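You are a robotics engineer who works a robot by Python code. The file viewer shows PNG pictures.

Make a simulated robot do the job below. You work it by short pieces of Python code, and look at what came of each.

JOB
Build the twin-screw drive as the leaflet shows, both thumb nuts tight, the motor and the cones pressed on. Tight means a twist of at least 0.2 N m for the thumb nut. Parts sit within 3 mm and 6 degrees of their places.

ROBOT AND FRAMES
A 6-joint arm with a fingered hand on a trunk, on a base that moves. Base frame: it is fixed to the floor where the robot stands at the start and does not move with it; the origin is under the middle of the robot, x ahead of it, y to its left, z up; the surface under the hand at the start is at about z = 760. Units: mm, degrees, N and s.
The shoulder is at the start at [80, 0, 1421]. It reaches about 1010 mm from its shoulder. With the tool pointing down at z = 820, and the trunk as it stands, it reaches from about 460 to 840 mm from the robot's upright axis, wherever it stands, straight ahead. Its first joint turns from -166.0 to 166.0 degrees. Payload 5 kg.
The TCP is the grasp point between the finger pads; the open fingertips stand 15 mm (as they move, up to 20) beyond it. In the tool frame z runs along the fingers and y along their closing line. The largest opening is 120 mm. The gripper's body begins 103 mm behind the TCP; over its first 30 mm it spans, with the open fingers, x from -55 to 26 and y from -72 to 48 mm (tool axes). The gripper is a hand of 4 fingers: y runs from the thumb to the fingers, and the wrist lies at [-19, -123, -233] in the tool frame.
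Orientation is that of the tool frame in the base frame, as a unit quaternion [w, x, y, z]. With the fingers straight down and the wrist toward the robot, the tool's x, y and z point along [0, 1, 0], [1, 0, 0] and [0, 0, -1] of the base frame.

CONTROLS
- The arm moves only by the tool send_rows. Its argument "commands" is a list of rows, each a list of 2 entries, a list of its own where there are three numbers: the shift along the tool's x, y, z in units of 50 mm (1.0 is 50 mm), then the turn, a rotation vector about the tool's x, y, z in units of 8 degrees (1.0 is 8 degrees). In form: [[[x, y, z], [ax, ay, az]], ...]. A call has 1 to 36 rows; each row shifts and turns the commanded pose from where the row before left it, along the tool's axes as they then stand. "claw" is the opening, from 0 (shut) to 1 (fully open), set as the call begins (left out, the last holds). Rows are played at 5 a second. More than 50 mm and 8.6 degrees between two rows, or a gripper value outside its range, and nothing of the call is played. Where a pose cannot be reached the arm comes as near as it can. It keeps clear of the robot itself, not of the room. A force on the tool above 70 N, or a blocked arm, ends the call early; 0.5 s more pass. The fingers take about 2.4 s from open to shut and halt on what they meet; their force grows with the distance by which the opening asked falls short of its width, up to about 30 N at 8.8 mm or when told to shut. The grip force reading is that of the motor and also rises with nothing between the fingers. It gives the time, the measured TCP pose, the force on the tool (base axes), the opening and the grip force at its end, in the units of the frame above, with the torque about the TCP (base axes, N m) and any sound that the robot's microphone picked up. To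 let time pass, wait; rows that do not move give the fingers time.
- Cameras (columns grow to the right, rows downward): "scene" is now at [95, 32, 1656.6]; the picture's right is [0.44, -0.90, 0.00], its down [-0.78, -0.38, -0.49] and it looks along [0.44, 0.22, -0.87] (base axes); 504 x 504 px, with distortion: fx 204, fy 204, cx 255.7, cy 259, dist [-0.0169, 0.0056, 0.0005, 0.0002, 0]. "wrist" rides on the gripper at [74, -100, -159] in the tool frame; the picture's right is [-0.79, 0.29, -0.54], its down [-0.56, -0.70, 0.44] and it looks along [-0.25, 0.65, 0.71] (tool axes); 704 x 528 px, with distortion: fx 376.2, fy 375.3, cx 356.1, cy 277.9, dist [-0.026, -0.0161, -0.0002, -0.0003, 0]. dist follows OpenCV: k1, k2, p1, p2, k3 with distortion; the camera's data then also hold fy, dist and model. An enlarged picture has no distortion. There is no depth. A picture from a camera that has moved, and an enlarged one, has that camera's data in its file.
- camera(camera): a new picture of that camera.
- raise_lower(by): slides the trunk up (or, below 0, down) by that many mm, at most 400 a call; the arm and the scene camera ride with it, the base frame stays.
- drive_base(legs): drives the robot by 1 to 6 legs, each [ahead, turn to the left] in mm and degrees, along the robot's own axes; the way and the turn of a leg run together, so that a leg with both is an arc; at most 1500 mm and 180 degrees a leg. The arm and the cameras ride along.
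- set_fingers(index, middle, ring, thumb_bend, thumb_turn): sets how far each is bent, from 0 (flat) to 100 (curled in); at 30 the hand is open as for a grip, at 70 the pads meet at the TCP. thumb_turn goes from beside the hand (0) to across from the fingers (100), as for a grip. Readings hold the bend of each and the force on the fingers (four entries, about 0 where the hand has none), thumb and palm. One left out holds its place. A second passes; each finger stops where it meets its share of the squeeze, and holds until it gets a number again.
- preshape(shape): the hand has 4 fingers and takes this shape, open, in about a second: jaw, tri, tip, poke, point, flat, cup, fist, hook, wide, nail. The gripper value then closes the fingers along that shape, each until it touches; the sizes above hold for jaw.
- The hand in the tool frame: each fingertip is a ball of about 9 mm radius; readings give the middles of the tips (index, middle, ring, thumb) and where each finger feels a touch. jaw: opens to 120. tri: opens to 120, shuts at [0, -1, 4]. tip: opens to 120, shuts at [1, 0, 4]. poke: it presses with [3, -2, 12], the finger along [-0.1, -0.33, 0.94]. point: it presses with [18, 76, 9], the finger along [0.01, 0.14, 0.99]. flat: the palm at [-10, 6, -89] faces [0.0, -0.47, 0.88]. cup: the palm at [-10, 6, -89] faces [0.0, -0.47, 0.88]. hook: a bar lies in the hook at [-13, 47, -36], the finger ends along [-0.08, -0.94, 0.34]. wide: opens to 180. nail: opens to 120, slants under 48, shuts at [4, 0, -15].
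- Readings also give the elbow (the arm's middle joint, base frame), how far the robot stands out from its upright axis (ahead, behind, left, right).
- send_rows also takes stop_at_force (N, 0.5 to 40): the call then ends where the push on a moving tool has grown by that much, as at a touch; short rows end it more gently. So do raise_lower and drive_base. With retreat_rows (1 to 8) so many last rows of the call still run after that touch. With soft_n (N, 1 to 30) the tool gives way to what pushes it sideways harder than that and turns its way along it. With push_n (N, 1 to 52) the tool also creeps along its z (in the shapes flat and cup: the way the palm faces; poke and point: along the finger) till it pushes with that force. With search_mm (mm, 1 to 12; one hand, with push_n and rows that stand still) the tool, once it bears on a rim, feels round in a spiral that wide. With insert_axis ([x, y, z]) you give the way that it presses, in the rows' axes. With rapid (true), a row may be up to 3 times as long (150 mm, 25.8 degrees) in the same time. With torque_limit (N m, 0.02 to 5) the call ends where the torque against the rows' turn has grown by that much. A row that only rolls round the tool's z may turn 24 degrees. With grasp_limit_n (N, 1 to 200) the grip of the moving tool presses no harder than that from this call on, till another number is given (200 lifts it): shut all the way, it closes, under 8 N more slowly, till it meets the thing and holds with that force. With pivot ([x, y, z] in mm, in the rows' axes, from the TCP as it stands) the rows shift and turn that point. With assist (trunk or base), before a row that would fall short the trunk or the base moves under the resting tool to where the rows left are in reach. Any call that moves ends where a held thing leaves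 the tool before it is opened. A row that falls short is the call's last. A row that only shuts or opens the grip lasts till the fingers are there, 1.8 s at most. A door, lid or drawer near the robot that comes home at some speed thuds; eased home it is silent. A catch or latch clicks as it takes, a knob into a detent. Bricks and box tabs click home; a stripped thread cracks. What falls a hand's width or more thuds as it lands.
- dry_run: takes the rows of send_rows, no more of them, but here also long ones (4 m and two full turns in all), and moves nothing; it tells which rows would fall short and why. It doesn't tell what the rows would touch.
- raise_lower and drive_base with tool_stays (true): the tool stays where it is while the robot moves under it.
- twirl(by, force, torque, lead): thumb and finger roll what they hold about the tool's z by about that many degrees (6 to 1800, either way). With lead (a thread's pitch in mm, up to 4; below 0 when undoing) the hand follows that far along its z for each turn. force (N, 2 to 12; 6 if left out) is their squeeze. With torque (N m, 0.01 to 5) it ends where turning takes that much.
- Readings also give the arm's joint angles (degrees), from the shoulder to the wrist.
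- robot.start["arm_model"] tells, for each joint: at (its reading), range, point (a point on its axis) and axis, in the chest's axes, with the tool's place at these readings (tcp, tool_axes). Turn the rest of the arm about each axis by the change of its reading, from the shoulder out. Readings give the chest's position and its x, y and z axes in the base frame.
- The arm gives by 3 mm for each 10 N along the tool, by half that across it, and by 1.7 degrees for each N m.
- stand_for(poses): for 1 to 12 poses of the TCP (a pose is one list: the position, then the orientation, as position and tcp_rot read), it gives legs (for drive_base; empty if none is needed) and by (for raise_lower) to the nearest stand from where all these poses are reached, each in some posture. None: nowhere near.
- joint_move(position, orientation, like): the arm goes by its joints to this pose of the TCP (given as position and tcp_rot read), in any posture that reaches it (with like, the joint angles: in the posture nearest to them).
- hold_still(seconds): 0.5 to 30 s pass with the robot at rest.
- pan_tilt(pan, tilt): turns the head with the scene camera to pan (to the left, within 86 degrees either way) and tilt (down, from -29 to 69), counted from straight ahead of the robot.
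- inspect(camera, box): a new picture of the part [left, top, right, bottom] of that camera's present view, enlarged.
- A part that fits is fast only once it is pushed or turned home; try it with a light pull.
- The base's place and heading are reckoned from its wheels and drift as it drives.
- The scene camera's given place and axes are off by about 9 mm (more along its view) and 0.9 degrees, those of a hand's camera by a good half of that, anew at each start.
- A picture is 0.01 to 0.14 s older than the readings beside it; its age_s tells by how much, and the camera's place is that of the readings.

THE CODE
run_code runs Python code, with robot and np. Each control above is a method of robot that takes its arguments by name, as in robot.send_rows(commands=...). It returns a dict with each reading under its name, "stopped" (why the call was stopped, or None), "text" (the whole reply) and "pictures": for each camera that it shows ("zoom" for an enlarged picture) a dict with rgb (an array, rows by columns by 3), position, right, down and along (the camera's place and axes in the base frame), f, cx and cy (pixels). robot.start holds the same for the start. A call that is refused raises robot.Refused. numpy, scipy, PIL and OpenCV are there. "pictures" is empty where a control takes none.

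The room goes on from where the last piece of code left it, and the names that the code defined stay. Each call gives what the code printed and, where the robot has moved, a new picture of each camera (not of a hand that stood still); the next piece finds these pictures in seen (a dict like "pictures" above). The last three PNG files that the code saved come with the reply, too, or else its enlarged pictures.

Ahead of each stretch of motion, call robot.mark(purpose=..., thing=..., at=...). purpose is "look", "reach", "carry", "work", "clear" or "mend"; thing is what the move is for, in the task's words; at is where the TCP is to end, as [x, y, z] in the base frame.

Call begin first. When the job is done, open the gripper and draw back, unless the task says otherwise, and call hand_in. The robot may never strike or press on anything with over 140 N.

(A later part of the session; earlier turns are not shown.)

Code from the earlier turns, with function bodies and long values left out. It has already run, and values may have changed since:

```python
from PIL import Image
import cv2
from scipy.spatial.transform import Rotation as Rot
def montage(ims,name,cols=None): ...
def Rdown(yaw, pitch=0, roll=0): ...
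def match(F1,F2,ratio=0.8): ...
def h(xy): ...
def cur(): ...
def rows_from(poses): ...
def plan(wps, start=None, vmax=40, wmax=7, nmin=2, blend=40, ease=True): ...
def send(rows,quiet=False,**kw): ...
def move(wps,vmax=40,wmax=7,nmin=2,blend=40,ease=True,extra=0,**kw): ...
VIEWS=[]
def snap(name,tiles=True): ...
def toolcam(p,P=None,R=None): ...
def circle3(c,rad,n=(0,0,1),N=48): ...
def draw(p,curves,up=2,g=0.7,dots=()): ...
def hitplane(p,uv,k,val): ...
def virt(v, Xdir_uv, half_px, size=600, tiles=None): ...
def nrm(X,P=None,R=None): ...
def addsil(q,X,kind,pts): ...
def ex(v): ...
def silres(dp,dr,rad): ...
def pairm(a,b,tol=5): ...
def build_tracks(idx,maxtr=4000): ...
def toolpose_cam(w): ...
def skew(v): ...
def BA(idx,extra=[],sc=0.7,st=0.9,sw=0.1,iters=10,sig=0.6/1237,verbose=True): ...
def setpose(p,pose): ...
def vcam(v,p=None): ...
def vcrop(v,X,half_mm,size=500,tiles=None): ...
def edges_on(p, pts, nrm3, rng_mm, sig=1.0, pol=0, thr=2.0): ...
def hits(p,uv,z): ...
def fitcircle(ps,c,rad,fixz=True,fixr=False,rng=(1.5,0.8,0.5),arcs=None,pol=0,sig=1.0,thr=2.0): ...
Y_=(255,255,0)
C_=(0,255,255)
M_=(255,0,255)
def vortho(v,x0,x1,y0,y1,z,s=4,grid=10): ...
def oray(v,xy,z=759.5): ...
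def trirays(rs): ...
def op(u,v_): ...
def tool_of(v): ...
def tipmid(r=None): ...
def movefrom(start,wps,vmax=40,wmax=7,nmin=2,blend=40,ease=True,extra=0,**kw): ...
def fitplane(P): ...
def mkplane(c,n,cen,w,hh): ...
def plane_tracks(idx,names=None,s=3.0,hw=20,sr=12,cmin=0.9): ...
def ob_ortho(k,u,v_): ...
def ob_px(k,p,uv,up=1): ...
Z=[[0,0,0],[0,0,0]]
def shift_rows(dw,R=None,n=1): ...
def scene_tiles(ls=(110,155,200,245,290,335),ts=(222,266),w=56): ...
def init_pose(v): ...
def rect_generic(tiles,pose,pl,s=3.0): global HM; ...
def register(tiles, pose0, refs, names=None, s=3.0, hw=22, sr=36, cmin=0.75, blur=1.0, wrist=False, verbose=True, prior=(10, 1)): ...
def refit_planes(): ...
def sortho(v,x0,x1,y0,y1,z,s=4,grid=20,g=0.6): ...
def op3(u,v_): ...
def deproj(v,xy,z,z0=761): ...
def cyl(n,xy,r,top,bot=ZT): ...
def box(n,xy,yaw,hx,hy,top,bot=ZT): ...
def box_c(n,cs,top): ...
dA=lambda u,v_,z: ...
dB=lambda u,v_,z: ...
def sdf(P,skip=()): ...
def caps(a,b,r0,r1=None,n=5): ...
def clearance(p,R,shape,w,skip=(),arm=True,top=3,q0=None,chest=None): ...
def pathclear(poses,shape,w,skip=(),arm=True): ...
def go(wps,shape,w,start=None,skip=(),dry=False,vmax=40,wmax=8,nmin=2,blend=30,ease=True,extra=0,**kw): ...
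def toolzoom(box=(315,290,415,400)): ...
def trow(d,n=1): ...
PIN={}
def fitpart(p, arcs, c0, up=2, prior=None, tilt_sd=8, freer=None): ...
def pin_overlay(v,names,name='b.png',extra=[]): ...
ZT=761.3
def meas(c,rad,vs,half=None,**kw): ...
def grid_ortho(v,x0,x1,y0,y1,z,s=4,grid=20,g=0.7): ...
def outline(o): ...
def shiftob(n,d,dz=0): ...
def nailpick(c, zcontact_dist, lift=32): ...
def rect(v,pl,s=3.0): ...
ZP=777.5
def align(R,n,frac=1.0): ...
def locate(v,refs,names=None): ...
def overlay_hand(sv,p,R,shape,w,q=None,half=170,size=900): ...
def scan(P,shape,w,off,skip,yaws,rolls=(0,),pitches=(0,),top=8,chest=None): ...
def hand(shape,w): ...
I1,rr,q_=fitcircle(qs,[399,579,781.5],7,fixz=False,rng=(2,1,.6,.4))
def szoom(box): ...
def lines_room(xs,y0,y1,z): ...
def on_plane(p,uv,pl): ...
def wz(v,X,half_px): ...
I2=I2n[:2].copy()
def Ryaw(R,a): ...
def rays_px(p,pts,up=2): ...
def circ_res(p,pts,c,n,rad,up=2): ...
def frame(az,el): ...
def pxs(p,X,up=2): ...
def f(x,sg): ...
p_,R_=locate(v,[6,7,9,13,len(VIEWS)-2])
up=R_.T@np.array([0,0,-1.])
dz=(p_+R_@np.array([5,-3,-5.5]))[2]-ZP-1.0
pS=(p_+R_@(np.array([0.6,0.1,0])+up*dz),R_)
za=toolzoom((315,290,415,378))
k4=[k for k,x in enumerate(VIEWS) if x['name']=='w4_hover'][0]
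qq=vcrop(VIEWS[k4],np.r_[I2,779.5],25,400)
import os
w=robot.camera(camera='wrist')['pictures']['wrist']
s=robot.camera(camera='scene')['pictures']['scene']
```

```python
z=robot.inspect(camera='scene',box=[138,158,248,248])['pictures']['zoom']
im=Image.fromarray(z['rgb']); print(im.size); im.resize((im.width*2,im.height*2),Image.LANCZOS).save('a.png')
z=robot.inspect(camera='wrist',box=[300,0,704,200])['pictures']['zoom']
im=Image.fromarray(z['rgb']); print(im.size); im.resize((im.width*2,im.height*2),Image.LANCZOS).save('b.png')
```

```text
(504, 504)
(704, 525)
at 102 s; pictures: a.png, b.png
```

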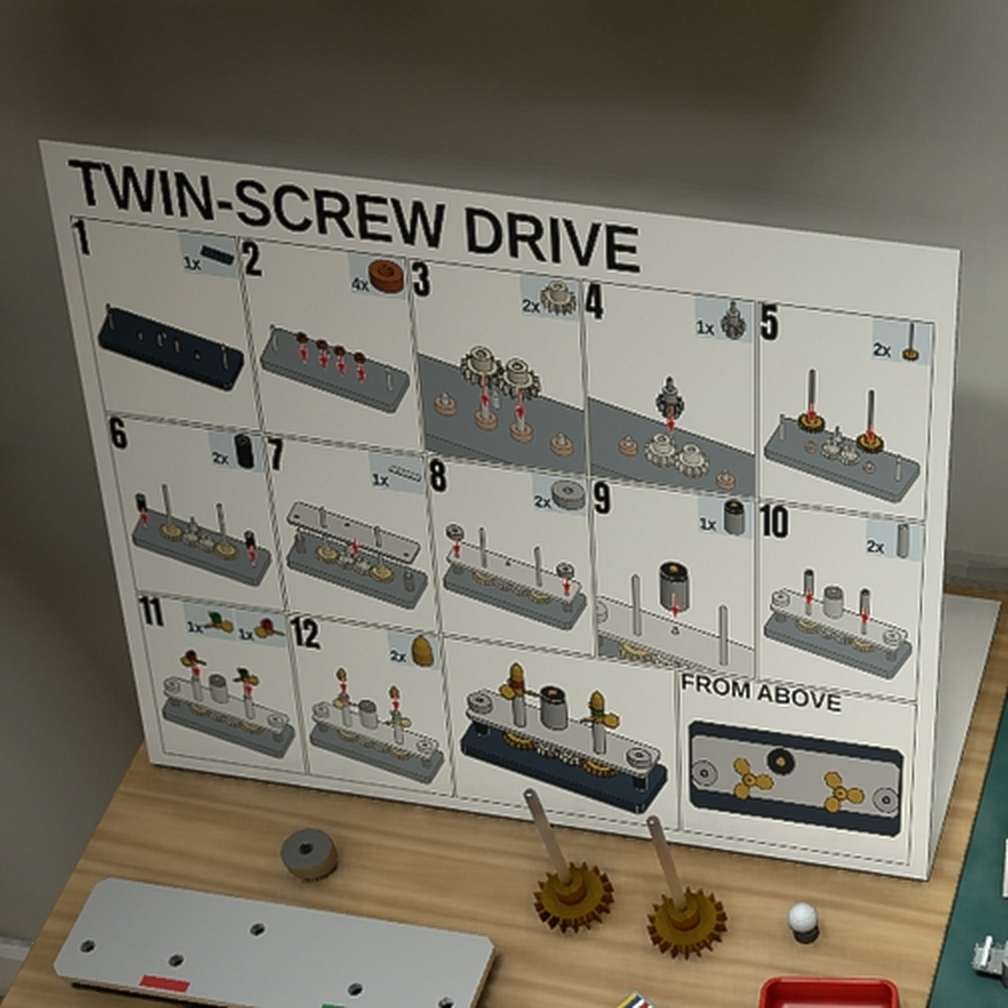

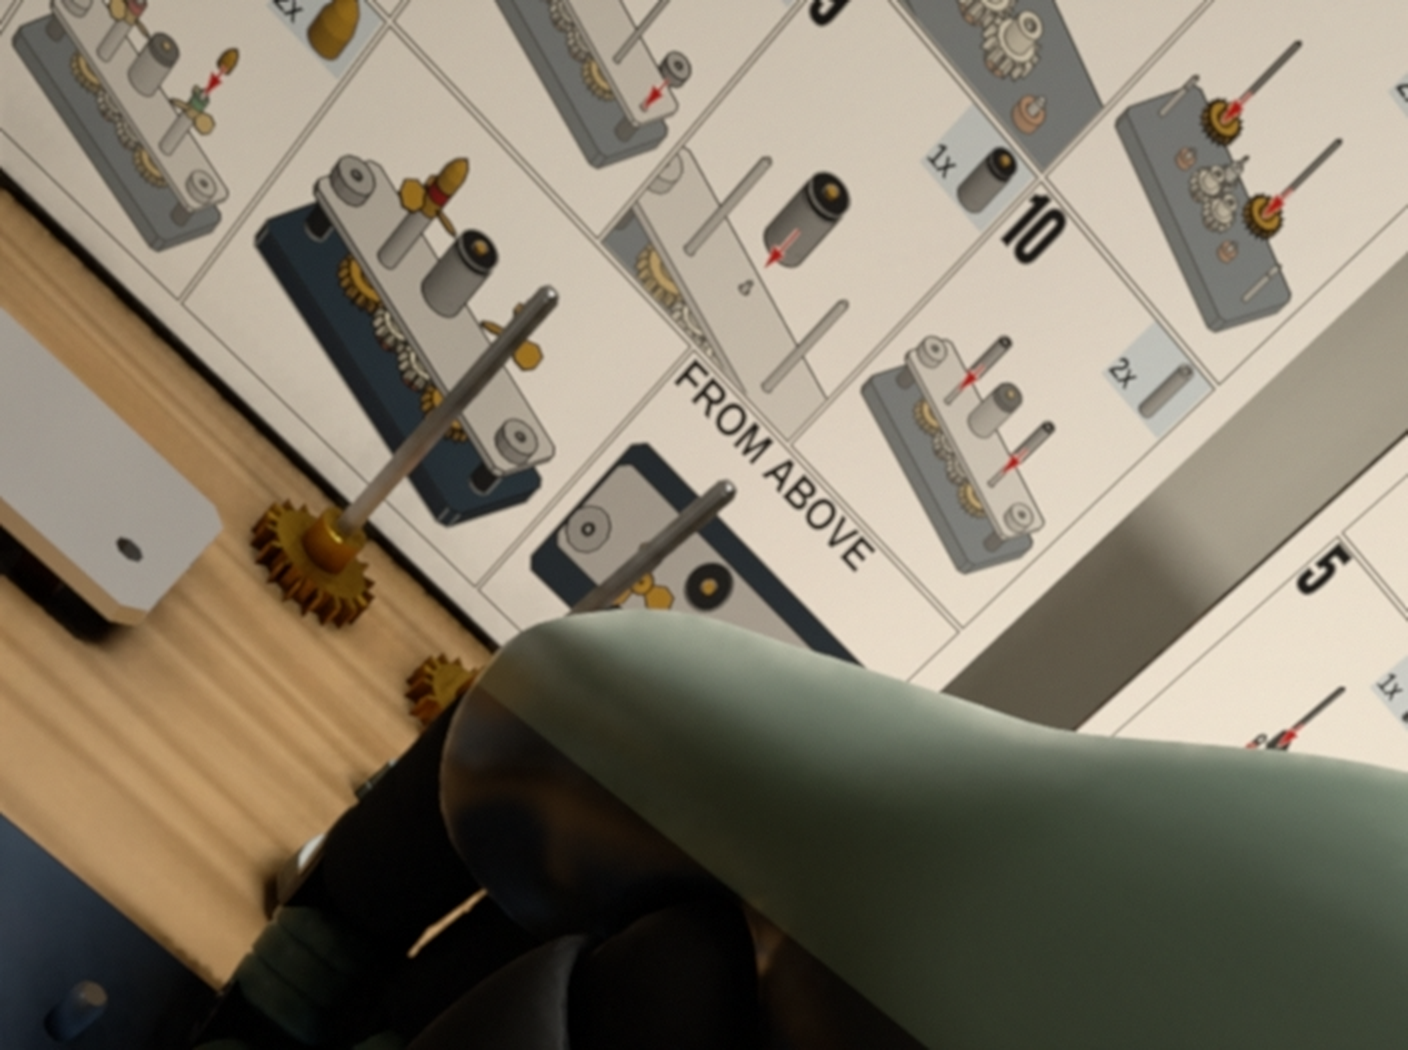

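```python
I1=np.array([399.35,581.93,ZT])
scan(I1+[0,0,16.3],'nail',22,(3.6,-1,-16),('idler1','idler1h'),range(20,131,5),rolls=(-10,-5,0,5,10),pitches=(-5,0,5),top=10)
print()
for yaw in range(0,131,10):
    R=Rdown(yaw); p=I1+[0,0,16.3]-R@[3.6,-1,-16]; print(yaw,clearance(p,R,'nail',22,('idler1','idler1h')))
print()
for yaw in range(-20,101,10):
    R=Rdown(yaw); p=np.r_[PIN['idlL'][:2],783.5+16.7]-R@[3.6,-1,-16]; print(yaw,clearance(p,R,'nail',24,('idlL','w2')))
```

```text
yaw,pitch,roll (65, 5, -10) [('top', 7.5, 5), ('motor', 8.3, 17), ('base', 14.9, 19)] q=[-76.  14.  94. -16. -68.   7.] err=0
yaw,pitch,roll (65, 5, -5) [('top', 7.1, 5), ('motor', 7.9, 17), ('base', 14.5, 19)] q=[-73.  14.  94. -10. -67.   7.] err=0
yaw,pitch,roll (65, 5, 0) [('top', 6.6, 5), ('motor', 7.4, 17), ('base', 14.0, 19)] q=[-71.  14.  94.  -5. -66.   6.] err=0
yaw,pitch,roll (65, 5, 5) [('top', 6.1, 5), ('motor', 7.0, 17), ('base', 13.6, 19)] q=[-69.  13.  94.   1. -65.   6.] err=0
yaw,pitch,roll (70, 0, -10) [('motor', 5.8, 17), ('top', 7.7, 5), ('base', 16.1, 19)] q=[-74.  17.  92. -11. -72.   1.] err=0
yaw,pitch,roll (60, 5, -10) [('top', 5.5, 5), ('motor', 10.1, 49), ('base', 17.6, 19)] q=[-77.  15.  93. -20. -69.  14.] err=0
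yaw,pitch,roll (65, 5, 10) [('top', 5.5, 5), ('motor', 6.6, 17), ('base', 13.1, 19)] q=[-67.  13.  94.   7. -65.   5.] err=0
yaw,pitch,roll (70, -5, -10) [('top', 5.5, 6), ('motor', 6.3, 17), ('base', 19.7, 19)] q=[-74.  20.  89. -11. -77.   1.] err=0
yaw,pitch,roll (65, 0, -10) [('top', 5.3, 5), ('motor', 8.8, 17), ('base', 18.0, 19)] q=[-75.  17.  91. -15. -73.   7.] err=0
yaw,pitch,roll (60, 5, -5) [('top', 5.2, 5), ('motor', 7.9, 49), ('base', 17.0, 19)] q=[-75.  14.  94. -15. -68.  13.] err=0

0 ([('motor', -5.4, 54), ('top', -3.4, 5), ('nut2', 12.0, 19)], 'q=[-83.  27.  75. -37. -96.  77.] err=0')
10 ([('motor', -4.7, 53), ('top', -3.7, 5), ('nut2', 9.2, 19)], 'q=[-82.  24.  80. -35. -91.  67.] err=0')
20 ([('top', -3.7, 5), ('motor', -3.7, 52), ('nut2', 8.7, 19)], 'q=[-81.  22.  84. -32. -87.  57.] err=0')
30 ([('top', -3.5, 5), ('motor', -2.5, 51), ('nut2', 10.2, 19)], 'q=[-79.  20.  88. -27. -82.  47.] err=0')
40 ([('top', -2.7, 5), ('motor', -1.5, 49), ('nut2', 14.1, 19)], 'q=[-77.  18.  90. -22. -78.  36.] err=0')
50 ([('top', -0.7, 5), ('motor', 2.7, 49), ('nut2', 19.9, 19)], 'q=[-75.  17.  92. -15. -75.  24.] err=0')
60 ([('top', 2.5, 5), ('motor', 8.4, 49), ('base', 19.0, 19)], 'q=[-72.  16.  92.  -8. -73.  12.] err=0')
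70 ([('motor', 4.2, 18), ('top', 6.9, 5), ('base', 15.4, 19)], 'q=[-70.  17.  92.   0. -72.  -0.] err=0')
80 ([('motor', -3.0, 18), ('top', 12.2, 5), ('base', 15.4, 19)], 'q=[-67.  18.  91.   8. -72. -13.] err=0')
90 ([('motor', -10.6, 19), ('top', 13.9, 39), ('base', 18.9, 19)], 'q=[-65.  19.  88.  15. -74. -25.] err=0')
100 ([('motor', -18.9, 19), ('top', 16.6, 39), ('base', 24.9, 19)], 'q=[-63.  21.  85.  22. -76. -36.] err=0')
110 ([('motor', -21.2, 18), ('top', 16.6, 54), ('yard1', 23.2, 8)], 'q=[-62.  24.  81.  27. -80. -47.] err=0')
120 ([('motor', -20.2, 19), ('yard1', 16.4, 8), ('top', 16.9, 19)], 'q=[-61.  27.  77.  31. -83. -57.] err=0')
130 ([('motor', -11.9, 19), ('top', 10.2, 19), ('yard1', 12.0, 8)], 'q=[-60.  30.  71.  34. -87. -67.] err=0')

-20 ([('pinion pin', 7.5, 0), ('idlR', 10.8, 0), ('w4', 12.6, 0)], 'q=[ -87.    7.  108.  -41. -115.   87.] err=17')
-10 ([('pinion pin', 4.9, 0), ('idlR', 11.2, 36), ('base', 12.8, 0)], 'q=[ -87.    7.  110.  -41. -115.   78.] err=0')
0 ([('pinion pin', 3.0, 0), ('idlR', 11.7, 34), ('base', 12.8, 0)], 'q=[ -86.    4.  113.  -39. -109.   70.] err=0')
10 ([('pinion pin', 2.2, 0), ('idlR', 12.1, 34), ('base', 12.8, 0)], 'q=[ -85.    1.  116.  -37. -103.   62.] err=0')
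20 ([('pinion pin', 2.1, 0), ('base', 12.8, 0), ('idlR', 12.9, 34)], 'q=[-83.  -1. 119. -33. -98.  53.] err=0')
30 ([('pinion pin', 2.4, 0), ('base', 12.8, 0), ('idlR', 14.1, 34)], 'q=[-81.  -4. 122. -28. -92.  43.] err=0')
40 ([('pinion pin', 3.8, 0), ('base', 12.8, 0), ('idlR', 14.1, 15)], 'q=[-77.  -5. 123. -22. -87.  33.] err=0')
50 ([('pinion pin', 6.1, 0), ('idlR', 10.5, 15), ('base', 12.8, 0)], 'q=[-74.  -6. 124. -14. -84.  21.] err=0')
60 ([('idlR', 6.7, 15), ('pinion pin', 8.9, 0), ('w4', 11.0, 15)], 'q=[-70.  -7. 125.  -6. -81.   9.] err=0')
70 ([('idlR', 2.9, 15), ('w4', 9.1, 15), ('pinL', 9.8, 0)], 'q=[-66.  -6. 124.   3. -81.  -4.] err=0')
80 ([('idlR', -0.9, 15), ('pinL', 6.8, 0), ('w4', 7.8, 15)], 'q=[-62.  -5. 123.  11. -82. -16.] err=0')
90 ([('idlR', -4.4, 15), ('pinL', 4.2, 1), ('w4', 7.2, 15)], 'q=[-59.  -3. 121.  18. -85. -27.] err=0')
100 ([('idlR', -6.9, 15), ('pinL', 2.8, 1), ('w3', 7.0, 0)], 'q=[-57.  -1. 119.  24. -89. -37.] err=0')
at 102 s; pictures: none, as the robot has not moved
```

```python
pc,Rc=pS
robot.mark(purpose='clear',thing='washer',at=(pc+[0,0,30]).round(0).tolist())
r=send([Z,Z]+trow([0,0,-10],1)+trow([0,0,-20],1),claw=24/120)
Rg=Rdown(66,1,0); pg=I1+[0,0,16.3]-Rg@[3.6,-1,-16]
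robot.mark(purpose='reach',thing='idler',at=pg.round(0).tolist())
st=(pc-Rc[:,2]*30,Rc)
r=go([(st[0]+[0,5,30],None),(pg+[-3,-8,70],Rg),(pg+[0,0,28],Rg)],'nail',24,start=st,skip=())
v=snap('i1_hover'); pt,Rt=locate(v,[6,7,9,13]); print(pt,pg+[0,0,28],np.degrees(Rot.from_matrix(Rt@Rg.T).as_rotvec()))
q=vcrop(v,I1+[0,0,12],32,700)
Image.fromarray(draw(q,[(circle3(I1+[0,0,18],7.5),Y_),(circle3(I1+[0,0,8],15.6),C_)],1,0.7)).save('a.png')
```

```text
stopped: None | time=103.8 position=[371.5, 378.8, 802.4] ft_force=[-0.9, 0.4, 0.0] moment=[0.02, -0.04, 0.0] grip_width=24.9 finger_force=0.1 finger forces=[0.0, 0.0, 0.0, 0.0, 0.0, 0.0] fingertips=[[4.2, 21.2, -14.9], [-11.4, -3.8, -55.6], [-32.9, -8.3, -65.9], [1.8, -22.3, -17.4]] joint angles=[-79.8, -4.6, 0.0, 125.8, -30.8, -97.7, 47.2] robot x, y, heading=[132.3, 2.3, -0.0] stands out=[311.0, 296.0, 421.0, 338.0]
rows 10 worst (('motor', 10.0, 16), array([403., 582., 790.])) ikerr 0.0 q5 min -101.0 q3 max 128.0 max dq 7.0
stopped: None | time=106.2 position=[404.1, 584.1, 788.0] ft_force=[-0.1, -0.1, -0.9] moment=[0.01, -0.02, -0.04] grip_width=24.9 finger_force=0.0 finger forces=[0.1, 0.0, 0.0, 0.1, 0.1, 0.0] fingertips=[[4.2, 21.2, -14.9], [-11.4, -3.8, -55.6], [-32.9, -8.3, -65.9], [1.8, -22.3, -17.4]] joint angles=[-70.6, 17.4, 0.0, 95.3, -3.1, -75.5, 4.6] robot x, y, heading=[132.3, 2.3, -0.0] stands out=[343.0, 296.0, 652.0, 338.0]
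reg n 8 inl 7 med 0.04 [-0.3  -1.76  0.7  -0.03  0.03 -0.01]
[403.38 580.61 788.71] [403.16 581.63 789.62] [-0.7   0.06 -0.15]
at 106 s; pictures: scene, wrist, a.png
```

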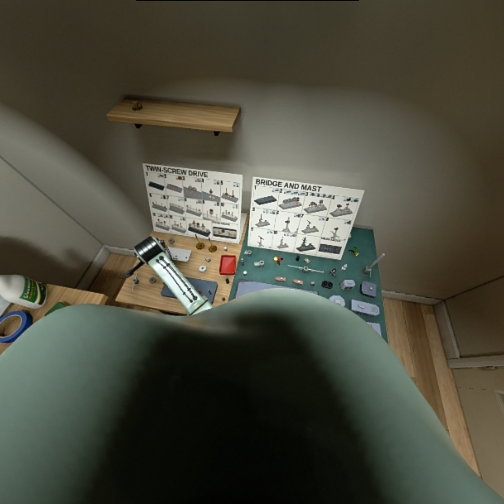

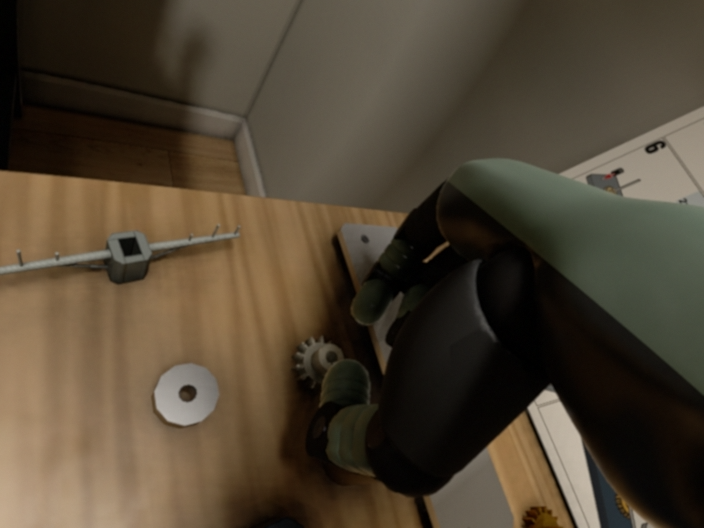

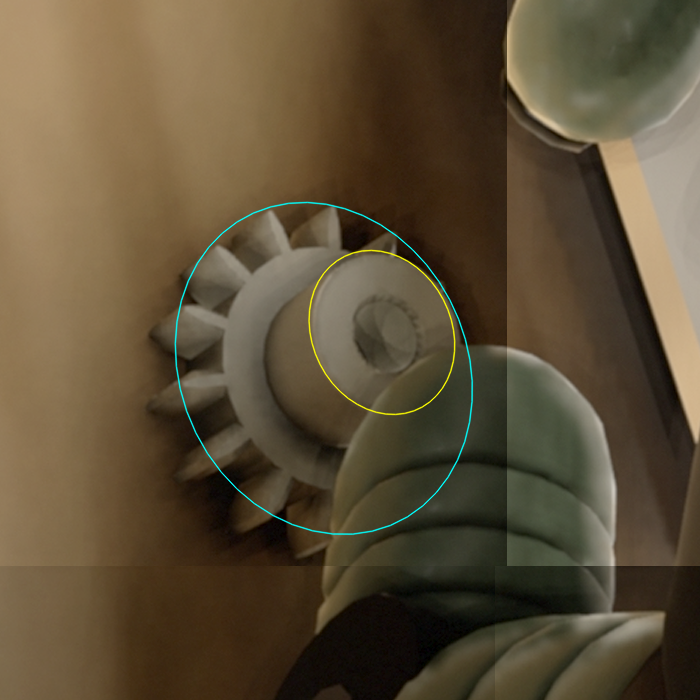

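```python
q=wz(v,I1+[0,0,14],40)
c,rr,qq=fitcircle([q],I1+[0,0,18],7.5,rng=(1.5,0.8,0.4),fixr=False); print(c,rr,qq)
c2,rr2,qq=fitcircle([q],I1+[0,0,8],11.5,rng=(2,0.8,0.4),fixr=False); print(c2,rr2,qq)
c3,rr3,qq=fitcircle([q],I1+[0,0,8],7.5,rng=(1.,0.8,0.4),fixr=True,arcs=[(120,260)]); print(c3,rr3,qq)
Image.fromarray(draw(q,[(circle3(c,rr),Y_),(circle3(c2,rr2),C_),(circle3(c3,rr3),M_)],2,0.6)).save('a.png')
print(Rt.T@(c-pt), tipmid())
```

```text
[399.84 581.51 779.3 ] 7.638236840858087 (np.float64(0.04), 59)
[399.94 581.64 769.3 ] 11.469781254358221 (np.float64(0.03), 51)
[400.   581.65 769.3 ] 7.5 (np.float64(0.02), 23)
[ 3.64 -0.68  9.4 ] [  3.    -0.55 -16.15]
at 106 s; pictures: a.png
```

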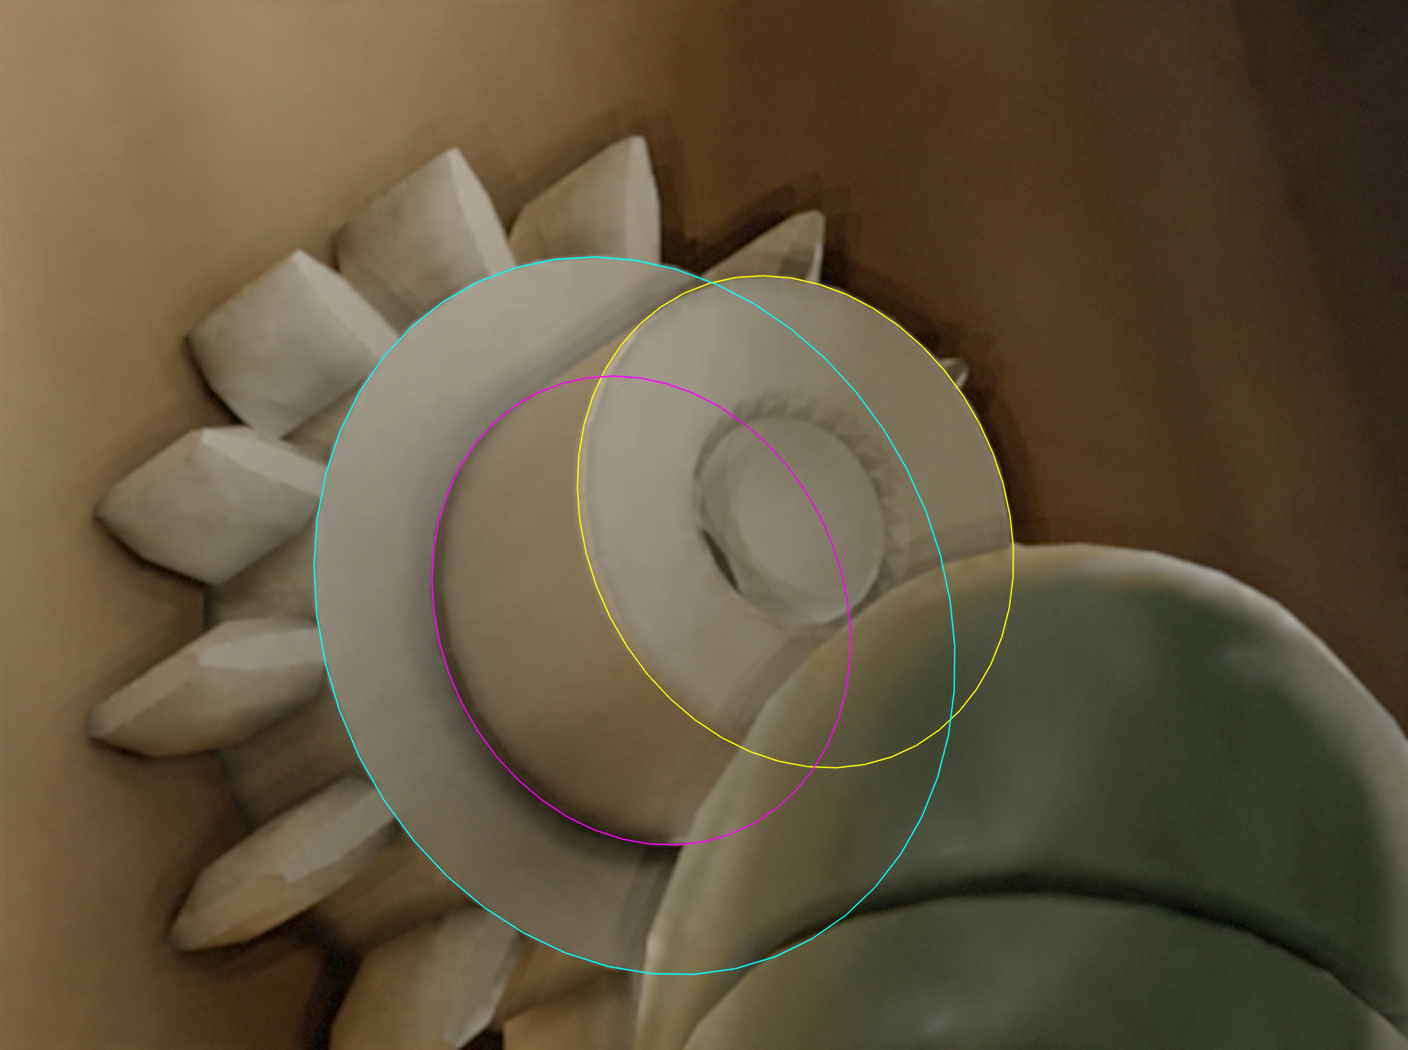

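```python
I1=np.r_[c2[:2],ZT]
r=send(trow([0.4,0,10],1)+trow([0,0,8],1),claw=20/120)
r=send(trow([0,0,10],4),stop_at_force=2)
print(r['touch'])
r=send([Z]*5,claw=0,grasp_limit_n=5)
print(r['touch'])
z=toolzoom((300,290,420,410))
Image.fromarray(draw(z,[],2,0.6)).save('a.png')
```

```text
stopped: None | time=107.1 position=[404.4, 583.7, 770.1] ft_force=[-0.2, 0.3, 0.2] moment=[-0.02, 0.02, -0.01] grip_width=22.4 finger_force=1.0 finger forces=[0.2, 0.0, 0.0, 0.0, 0.0, 0.1] fingertips=[[4.0, 19.5, -14.8], [-11.9, -5.5, -55.6], [-33.6, -9.0, -66.7], [2.8, -20.3, -16.8]] joint angles=[-70.6, 16.7, 0.0, 93.2, -3.2, -72.6, 4.9] robot x, y, heading=[132.3, 2.3, -0.0] stands out=[343.0, 296.0, 651.0, 338.0]
stopped: stopped in row 4: the force on the tool changed by as much as was asked; the commanded pose now lies on the row's line, as far along as the tool got | time=108.6 position=[404.0, 582.7, 761.6] ft_force=[-0.3, -0.2, 0.0] moment=[-0.01, 0.01, -0.01] grip_width=20.2 finger_force=0.1 finger forces=[0.0, 0.0, 0.0, 0.1, 0.4, 0.0] fingertips=[[4.3, 19.6, -14.9], [-11.1, -4.7, -54.9], [-32.8, -8.3, -66.4], [2.7, -19.7, -17.1]] joint angles=[-70.6, 16.5, 0.0, 92.2, -3.2, -71.2, 4.9] robot x, y, heading=[132.3, 2.3, -0.0] stands out=[343.0, 296.0, 651.0, 338.0]
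[None, None, None, [-1.1, -13.2, -7.3]]
stopped: None | time=110.1 position=[404.0, 582.7, 761.6] ft_force=[0.6, 0.1, -0.3] moment=[0.02, 0.0, 0.01] grip_width=11.6 finger_force=3.1 finger forces=[1.7, 0.0, 0.0, 0.0, 1.7, 0.0] fingertips=[[5.0, 13.2, -15.2], [-11.3, -3.9, -63.0], [-34.0, -7.5, -73.2], [2.4, -16.1, -16.3]] joint angles=[-70.6, 16.4, 0.0, 92.2, -3.2, -71.2, 4.9] robot x, y, heading=[132.3, 2.3, -0.0] stands out=[343.0, 296.0, 647.0, 338.0]
[[5.0, 5.3, -14.6], None, None, [4.7, -7.7, -16.2]]
at 110 s; pictures: scene, wrist, a.png
```

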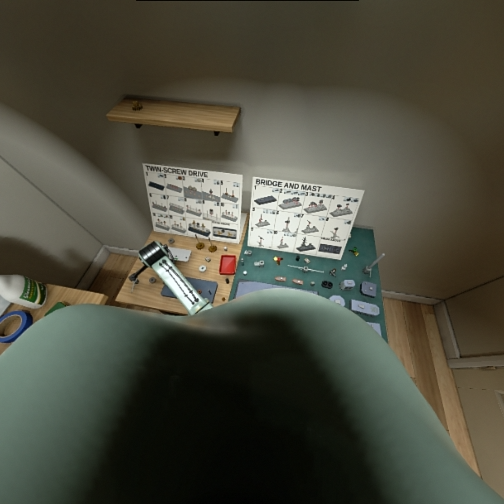

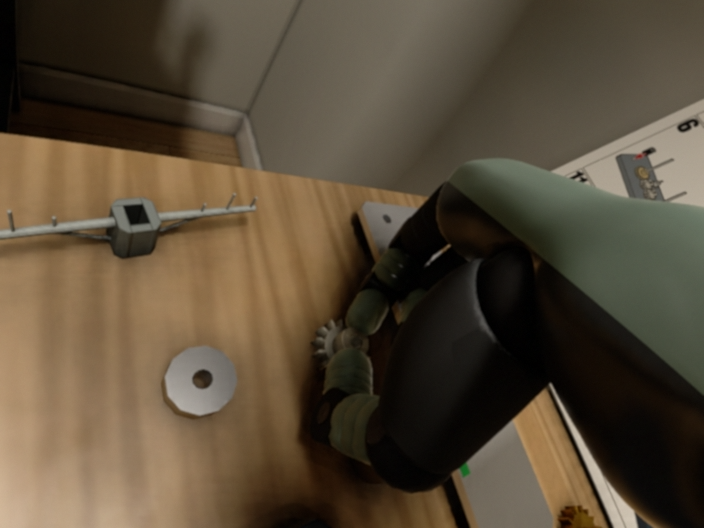

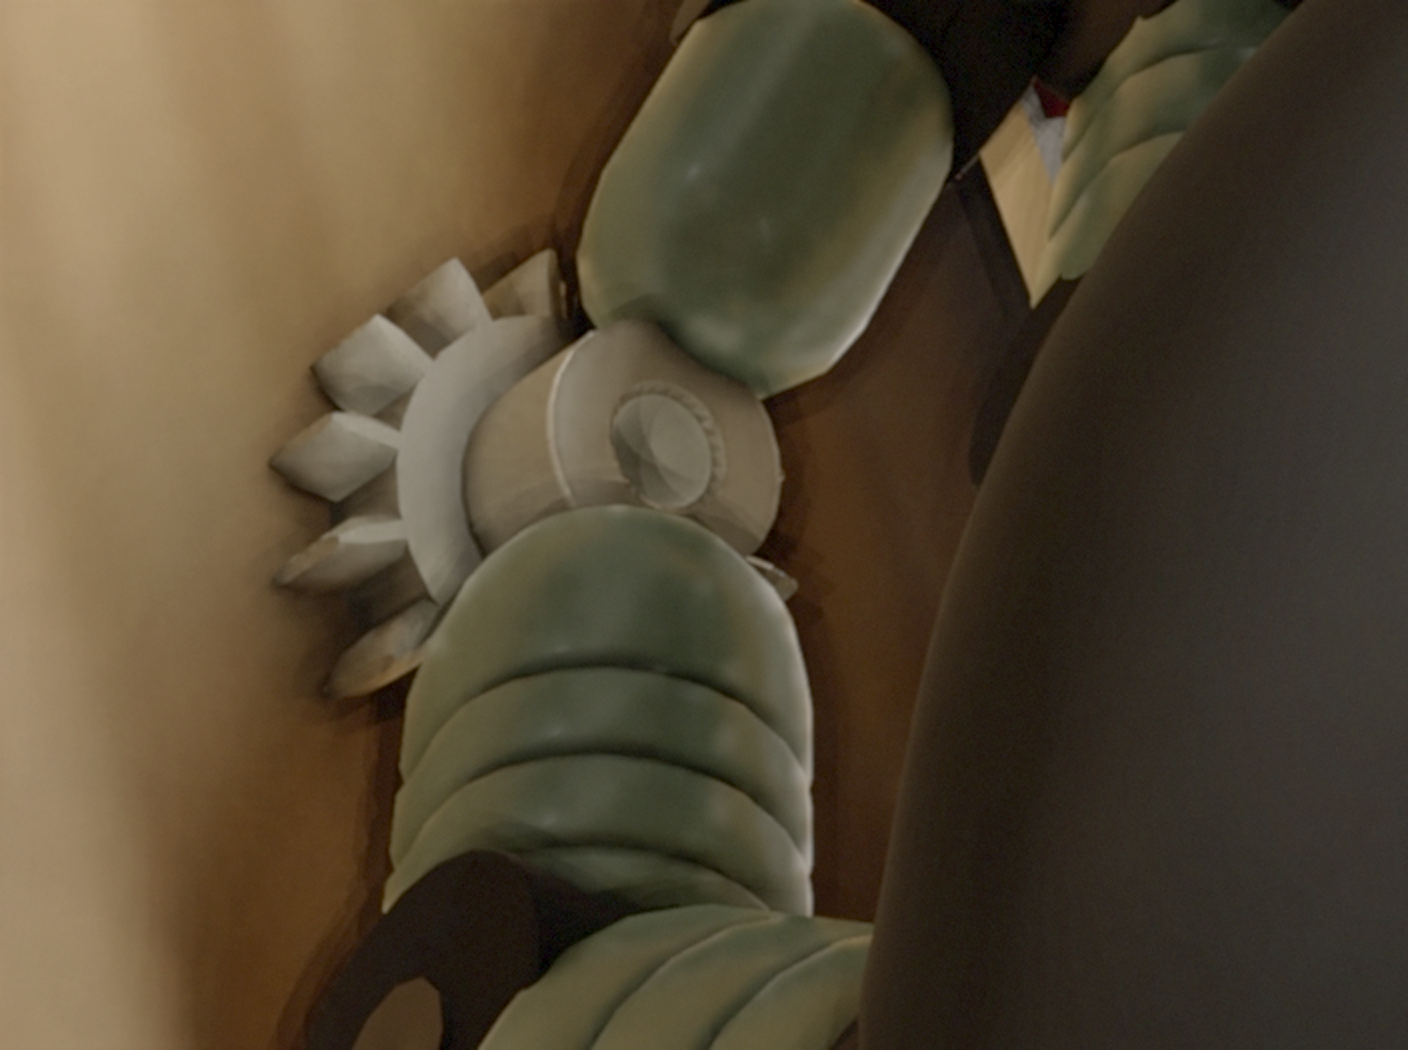

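```python
def idler_in_hand(z,c0=(3.8,-1.2,-17.3),zprior=None,show='a.png',arcs=None):
    # edges of hub top rim (r7.6), hub foot (r7.5, +10) and disc rim (r11.47,+10); tool frame
    c=np.array(c0,float); n=np.array([0,0,1.]); t=np.radians(np.arange(0,360,3.)); 
    specs=arcs or [(7.62,0,[(-40,38),(140,215)]),(7.5,10,[(-35,35)]),(11.47,10,[(-45,60)])]
    for rg in (1.2,0.6,0.35):
        A=[]
        a=np.cross([0,1,0],n); a/=np.linalg.norm(a); b=np.cross(n,a); n3=np.outer(np.cos(t),a)+np.outer(np.sin(t),b)
        for rad,dz,ar in specs:
            uv,ok=edges_on(z,c+dz*n+rad*n3,n3,rg,1.0,0,1.5)
            m=np.zeros(len(t),bool)
            for lo,hi in ar: m|=((np.degrees(t)-lo)%360)<=(hi-lo)
            A.append(((uv[ok&m]+.5)*2-.5,rad,dz))
        import io,contextlib
        with contextlib.redirect_stdout(io.StringIO()) as f_:
            c,n=fitpart(z,A,c,prior=zprior,freer=[0.05]*len(A))
    print(f_.getvalue())
    im=draw(z,[(circle3(c+dz*n,rad,n),col) for (rad,dz,_),col in zip(specs,(Y_,M_,C_))],2,0.6)
    for pts,_,_ in A:
        for u in pts: cv2.circle(im,(int(u[0]),int(u[1])),2,(255,0,0),-1)
    if show: Image.fromarray(im).save(show)
    return c,n
ci,ni=idler_in_hand(z,zprior=[(1,-1.3,0.3)])
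```

```text
fit [  5.87  -3.33 -20.08  -3.58   3.54   0.14   0.17   0.09] sd [0.14 0.21 0.32 0.29 0.28] rms 2.29
at 110 s; pictures: a.png
```

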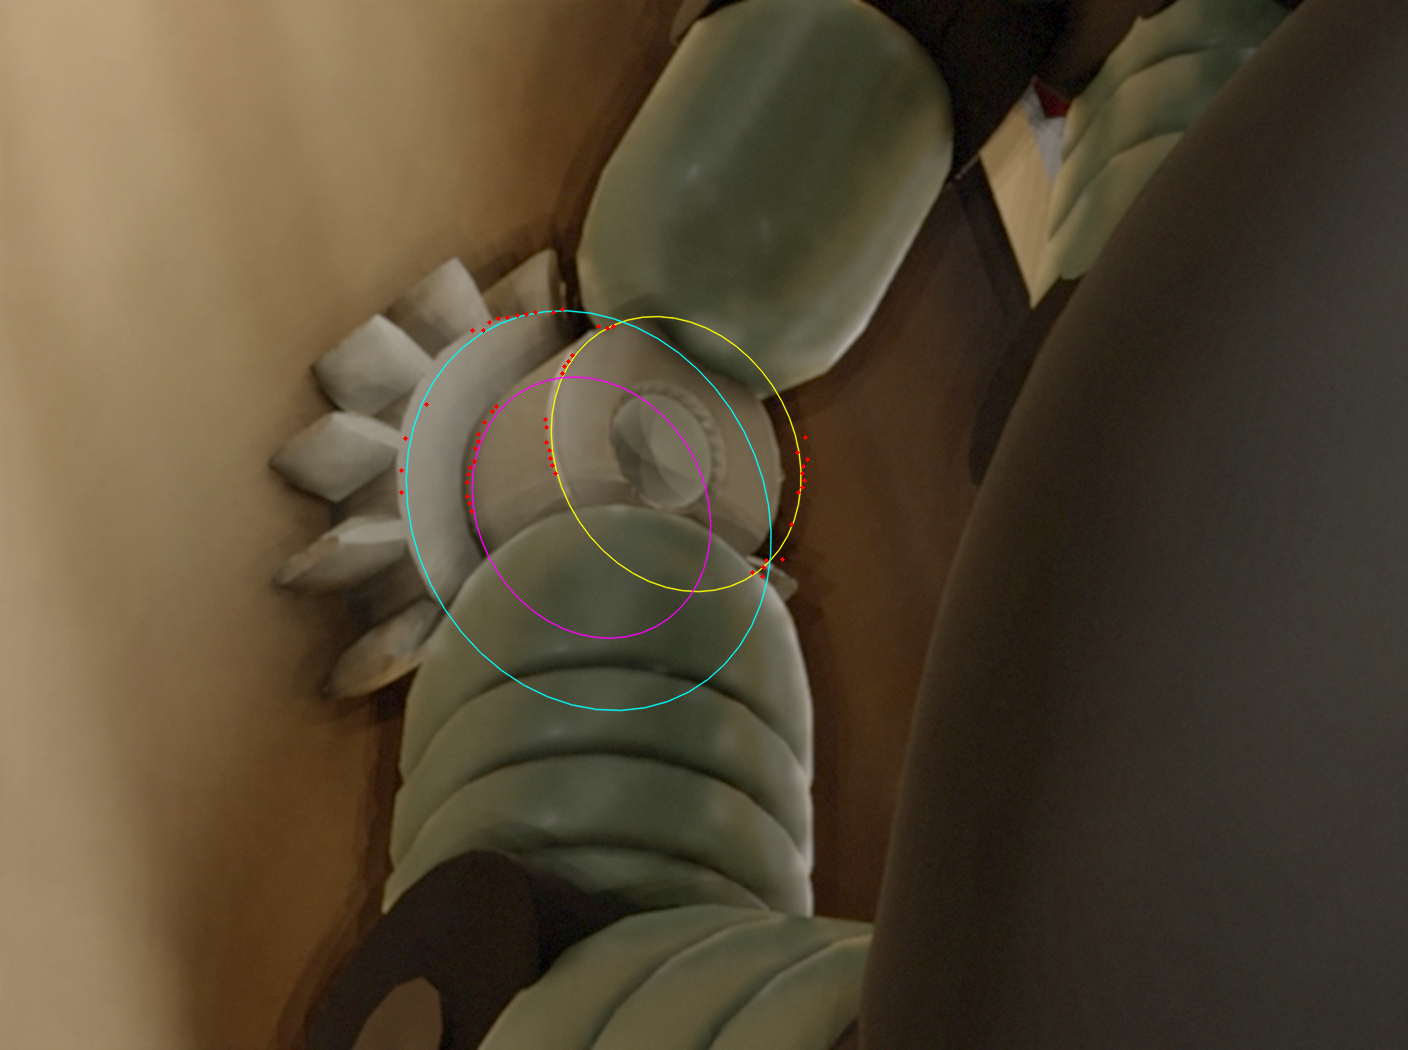

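```python
v=snap('i1_grip'); pt,Rt=locate(v,[6,7,9,13,20]); print(pt, Rt.T@(I1+[0,0,18]-pt), Rt.T@[0,0,-1.])
A=[([(557,380),(550,410),(549,440),(554,470),(566,500),(765,403),(776,435),(781,470),(779,505),(769,535),(755,553),(600,331),(620,322)],7.6,0),
   ([(483,412),(470,440),(464,470),(465,500),(472,530),(482,553)],7.5,10),
   ([(510,316),(470,330),(436,358),(410,400),(398,450),(400,500),(412,555),(432,597)],11.47,10)]
c0=Rt.T@(I1+[0,0,18]-pt)
ci,ni=fitpart(z,A,c0,prior=[(2,c0[2],0.3)],freer=[.1,.1,.1])
Image.fromarray(draw(z,[(circle3(ci+dz*ni,rad,ni),col) for (_,rad,dz),col in zip(A,(Y_,M_,C_))],2,0.6)).save('a.png')
zI0=z
```

```text
reg n 42 inl 42 med 0.06 [-0.01 -1.42  1.27 -0.23  0.07 -0.1 ]
[403.6  581.04 763.  ] [  3.53  -0.84 -16.32] [ 0.   -0.01  1.  ]
fit [  4.79  -1.01 -16.24  -0.69   2.21  -0.07  -0.12   0.04] sd [0.13 0.19 0.28 0.51 0.43] rms 0.7
at 110 s; pictures: a.png
```

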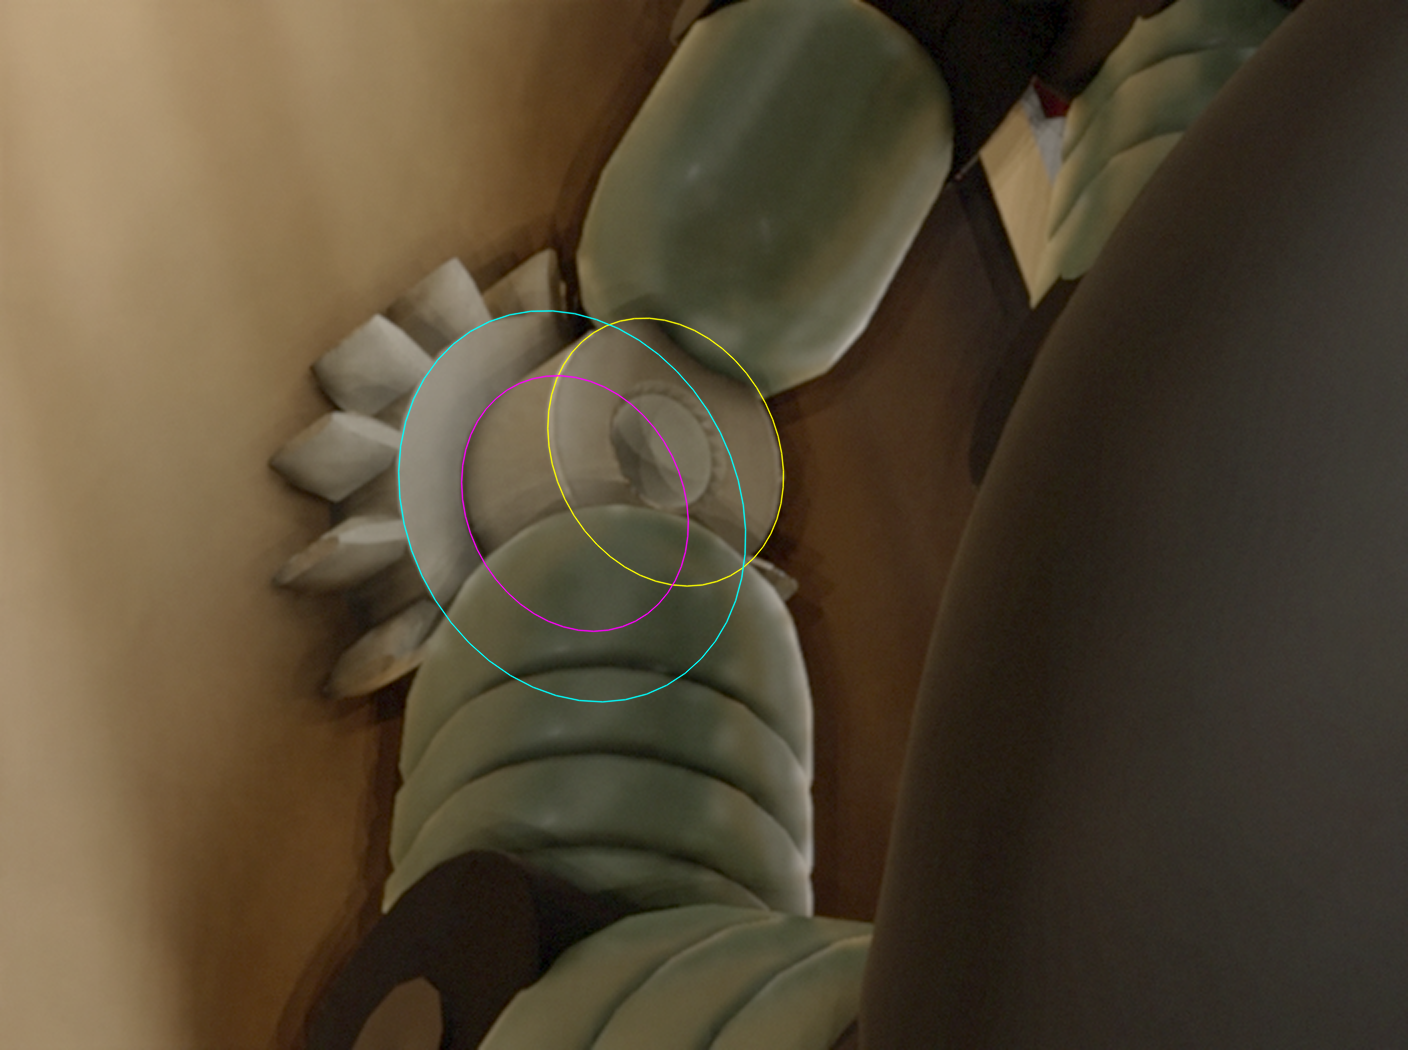

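```python
r=send([Z]*4,push_n=6)
print(r['touch'])
z=toolzoom((300,290,420,410))
v=snap('i1_grip2'); pt,Rt=locate(v,[6,7,9,13,20]); print(pt, Rt.T@(I1+[0,0,18]-pt), Rt.T@[0,0,-1.])
Image.fromarray(draw(z,[(circle3(ci+dz*ni,rad,ni),col) for (_,rad,dz),col in zip(A,(Y_,M_,C_))],2,0.6)).save('a.png')
```

```text
stopped: None | time=111.4 position=[404.1, 584.4, 760.8] ft_force=[-0.2, 0.1, 4.3] moment=[0.01, -0.02, 0.01] grip_width=10.6 finger_force=4.8 finger forces=[6.3, 0.0, 0.0, 0.1, 6.2, 0.1] fingertips=[[5.9, 13.0, -15.7], [-10.2, -3.4, -65.5], [-33.2, -5.6, -75.4], [2.4, -16.1, -16.3]] joint angles=[-70.6, 16.4, 0.0, 92.0, -3.1, -70.9, 5.0] robot x, y, heading=[132.3, 2.3, -0.0] stands out=[343.0, 296.0, 647.0, 338.0]
[[6.1, 6.9, -13.0], None, None, [3.1, -8.6, -15.3]]
reg n 42 inl 41 med 0.08 [-0.61 -1.8   0.44 -0.22  0.11 -0.18]
[403.62 581.29 762.43] [  3.43  -1.02 -16.9 ] [ 0.   -0.01  1.  ]
at 111 s; pictures: scene, wrist, a.png
```

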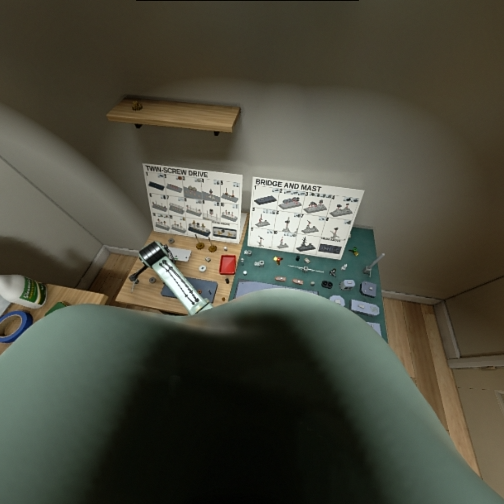

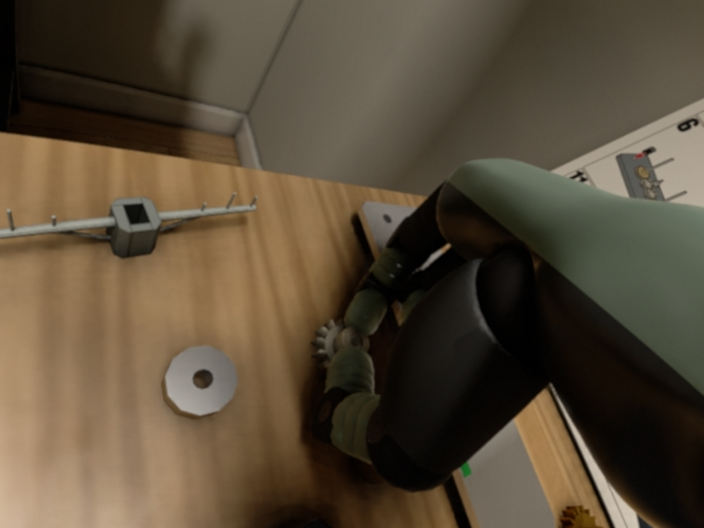

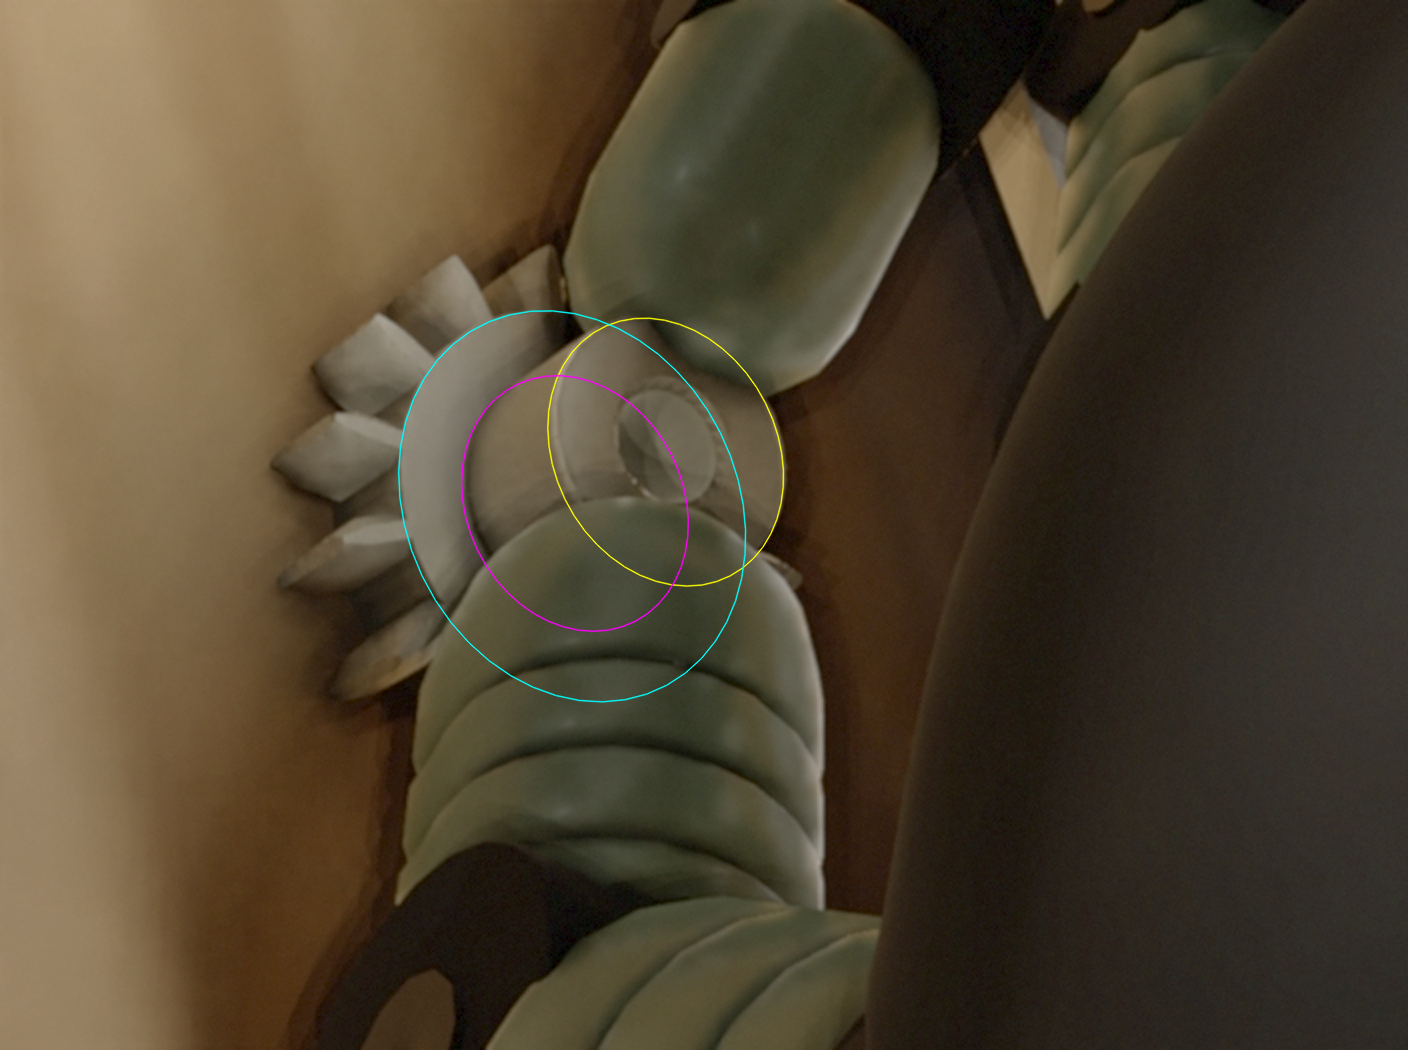

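```python
robot.mark(purpose='carry',thing='idler',at=[361,408,784])
r=send(trow([0,0,-16],2))
print(r['touch'])
z=toolzoom((300,290,420,410))
Image.fromarray(draw(z,[(circle3(ci+dz*ni,rad,ni),col) for (_,rad,dz),col in zip(A,(Y_,M_,C_))],2,0.6)).save('a.png')
```

```text
stopped: None | time=112.3 position=[403.9, 583.0, 774.0] ft_force=[-0.5, 0.0, 0.2] moment=[0.02, 0.0, 0.02] grip_width=10.1 finger_force=3.1 finger forces=[2.9, 0.0, 0.0, 0.1, 2.9, 0.1] fingertips=[[5.6, 12.4, -14.8], [-11.2, -4.0, -65.0], [-33.0, -7.1, -73.5], [2.4, -16.1, -16.3]] joint angles=[-70.7, 16.8, 0.0, 93.8, -3.2, -73.2, 4.9] robot x, y, heading=[132.3, 2.3, -0.0] stands out=[342.0, 296.0, 646.0, 338.0]
[[4.4, 6.1, -15.4], None, None, [4.0, -7.7, -16.7]]
at 112 s; pictures: scene, wrist, a.png
```

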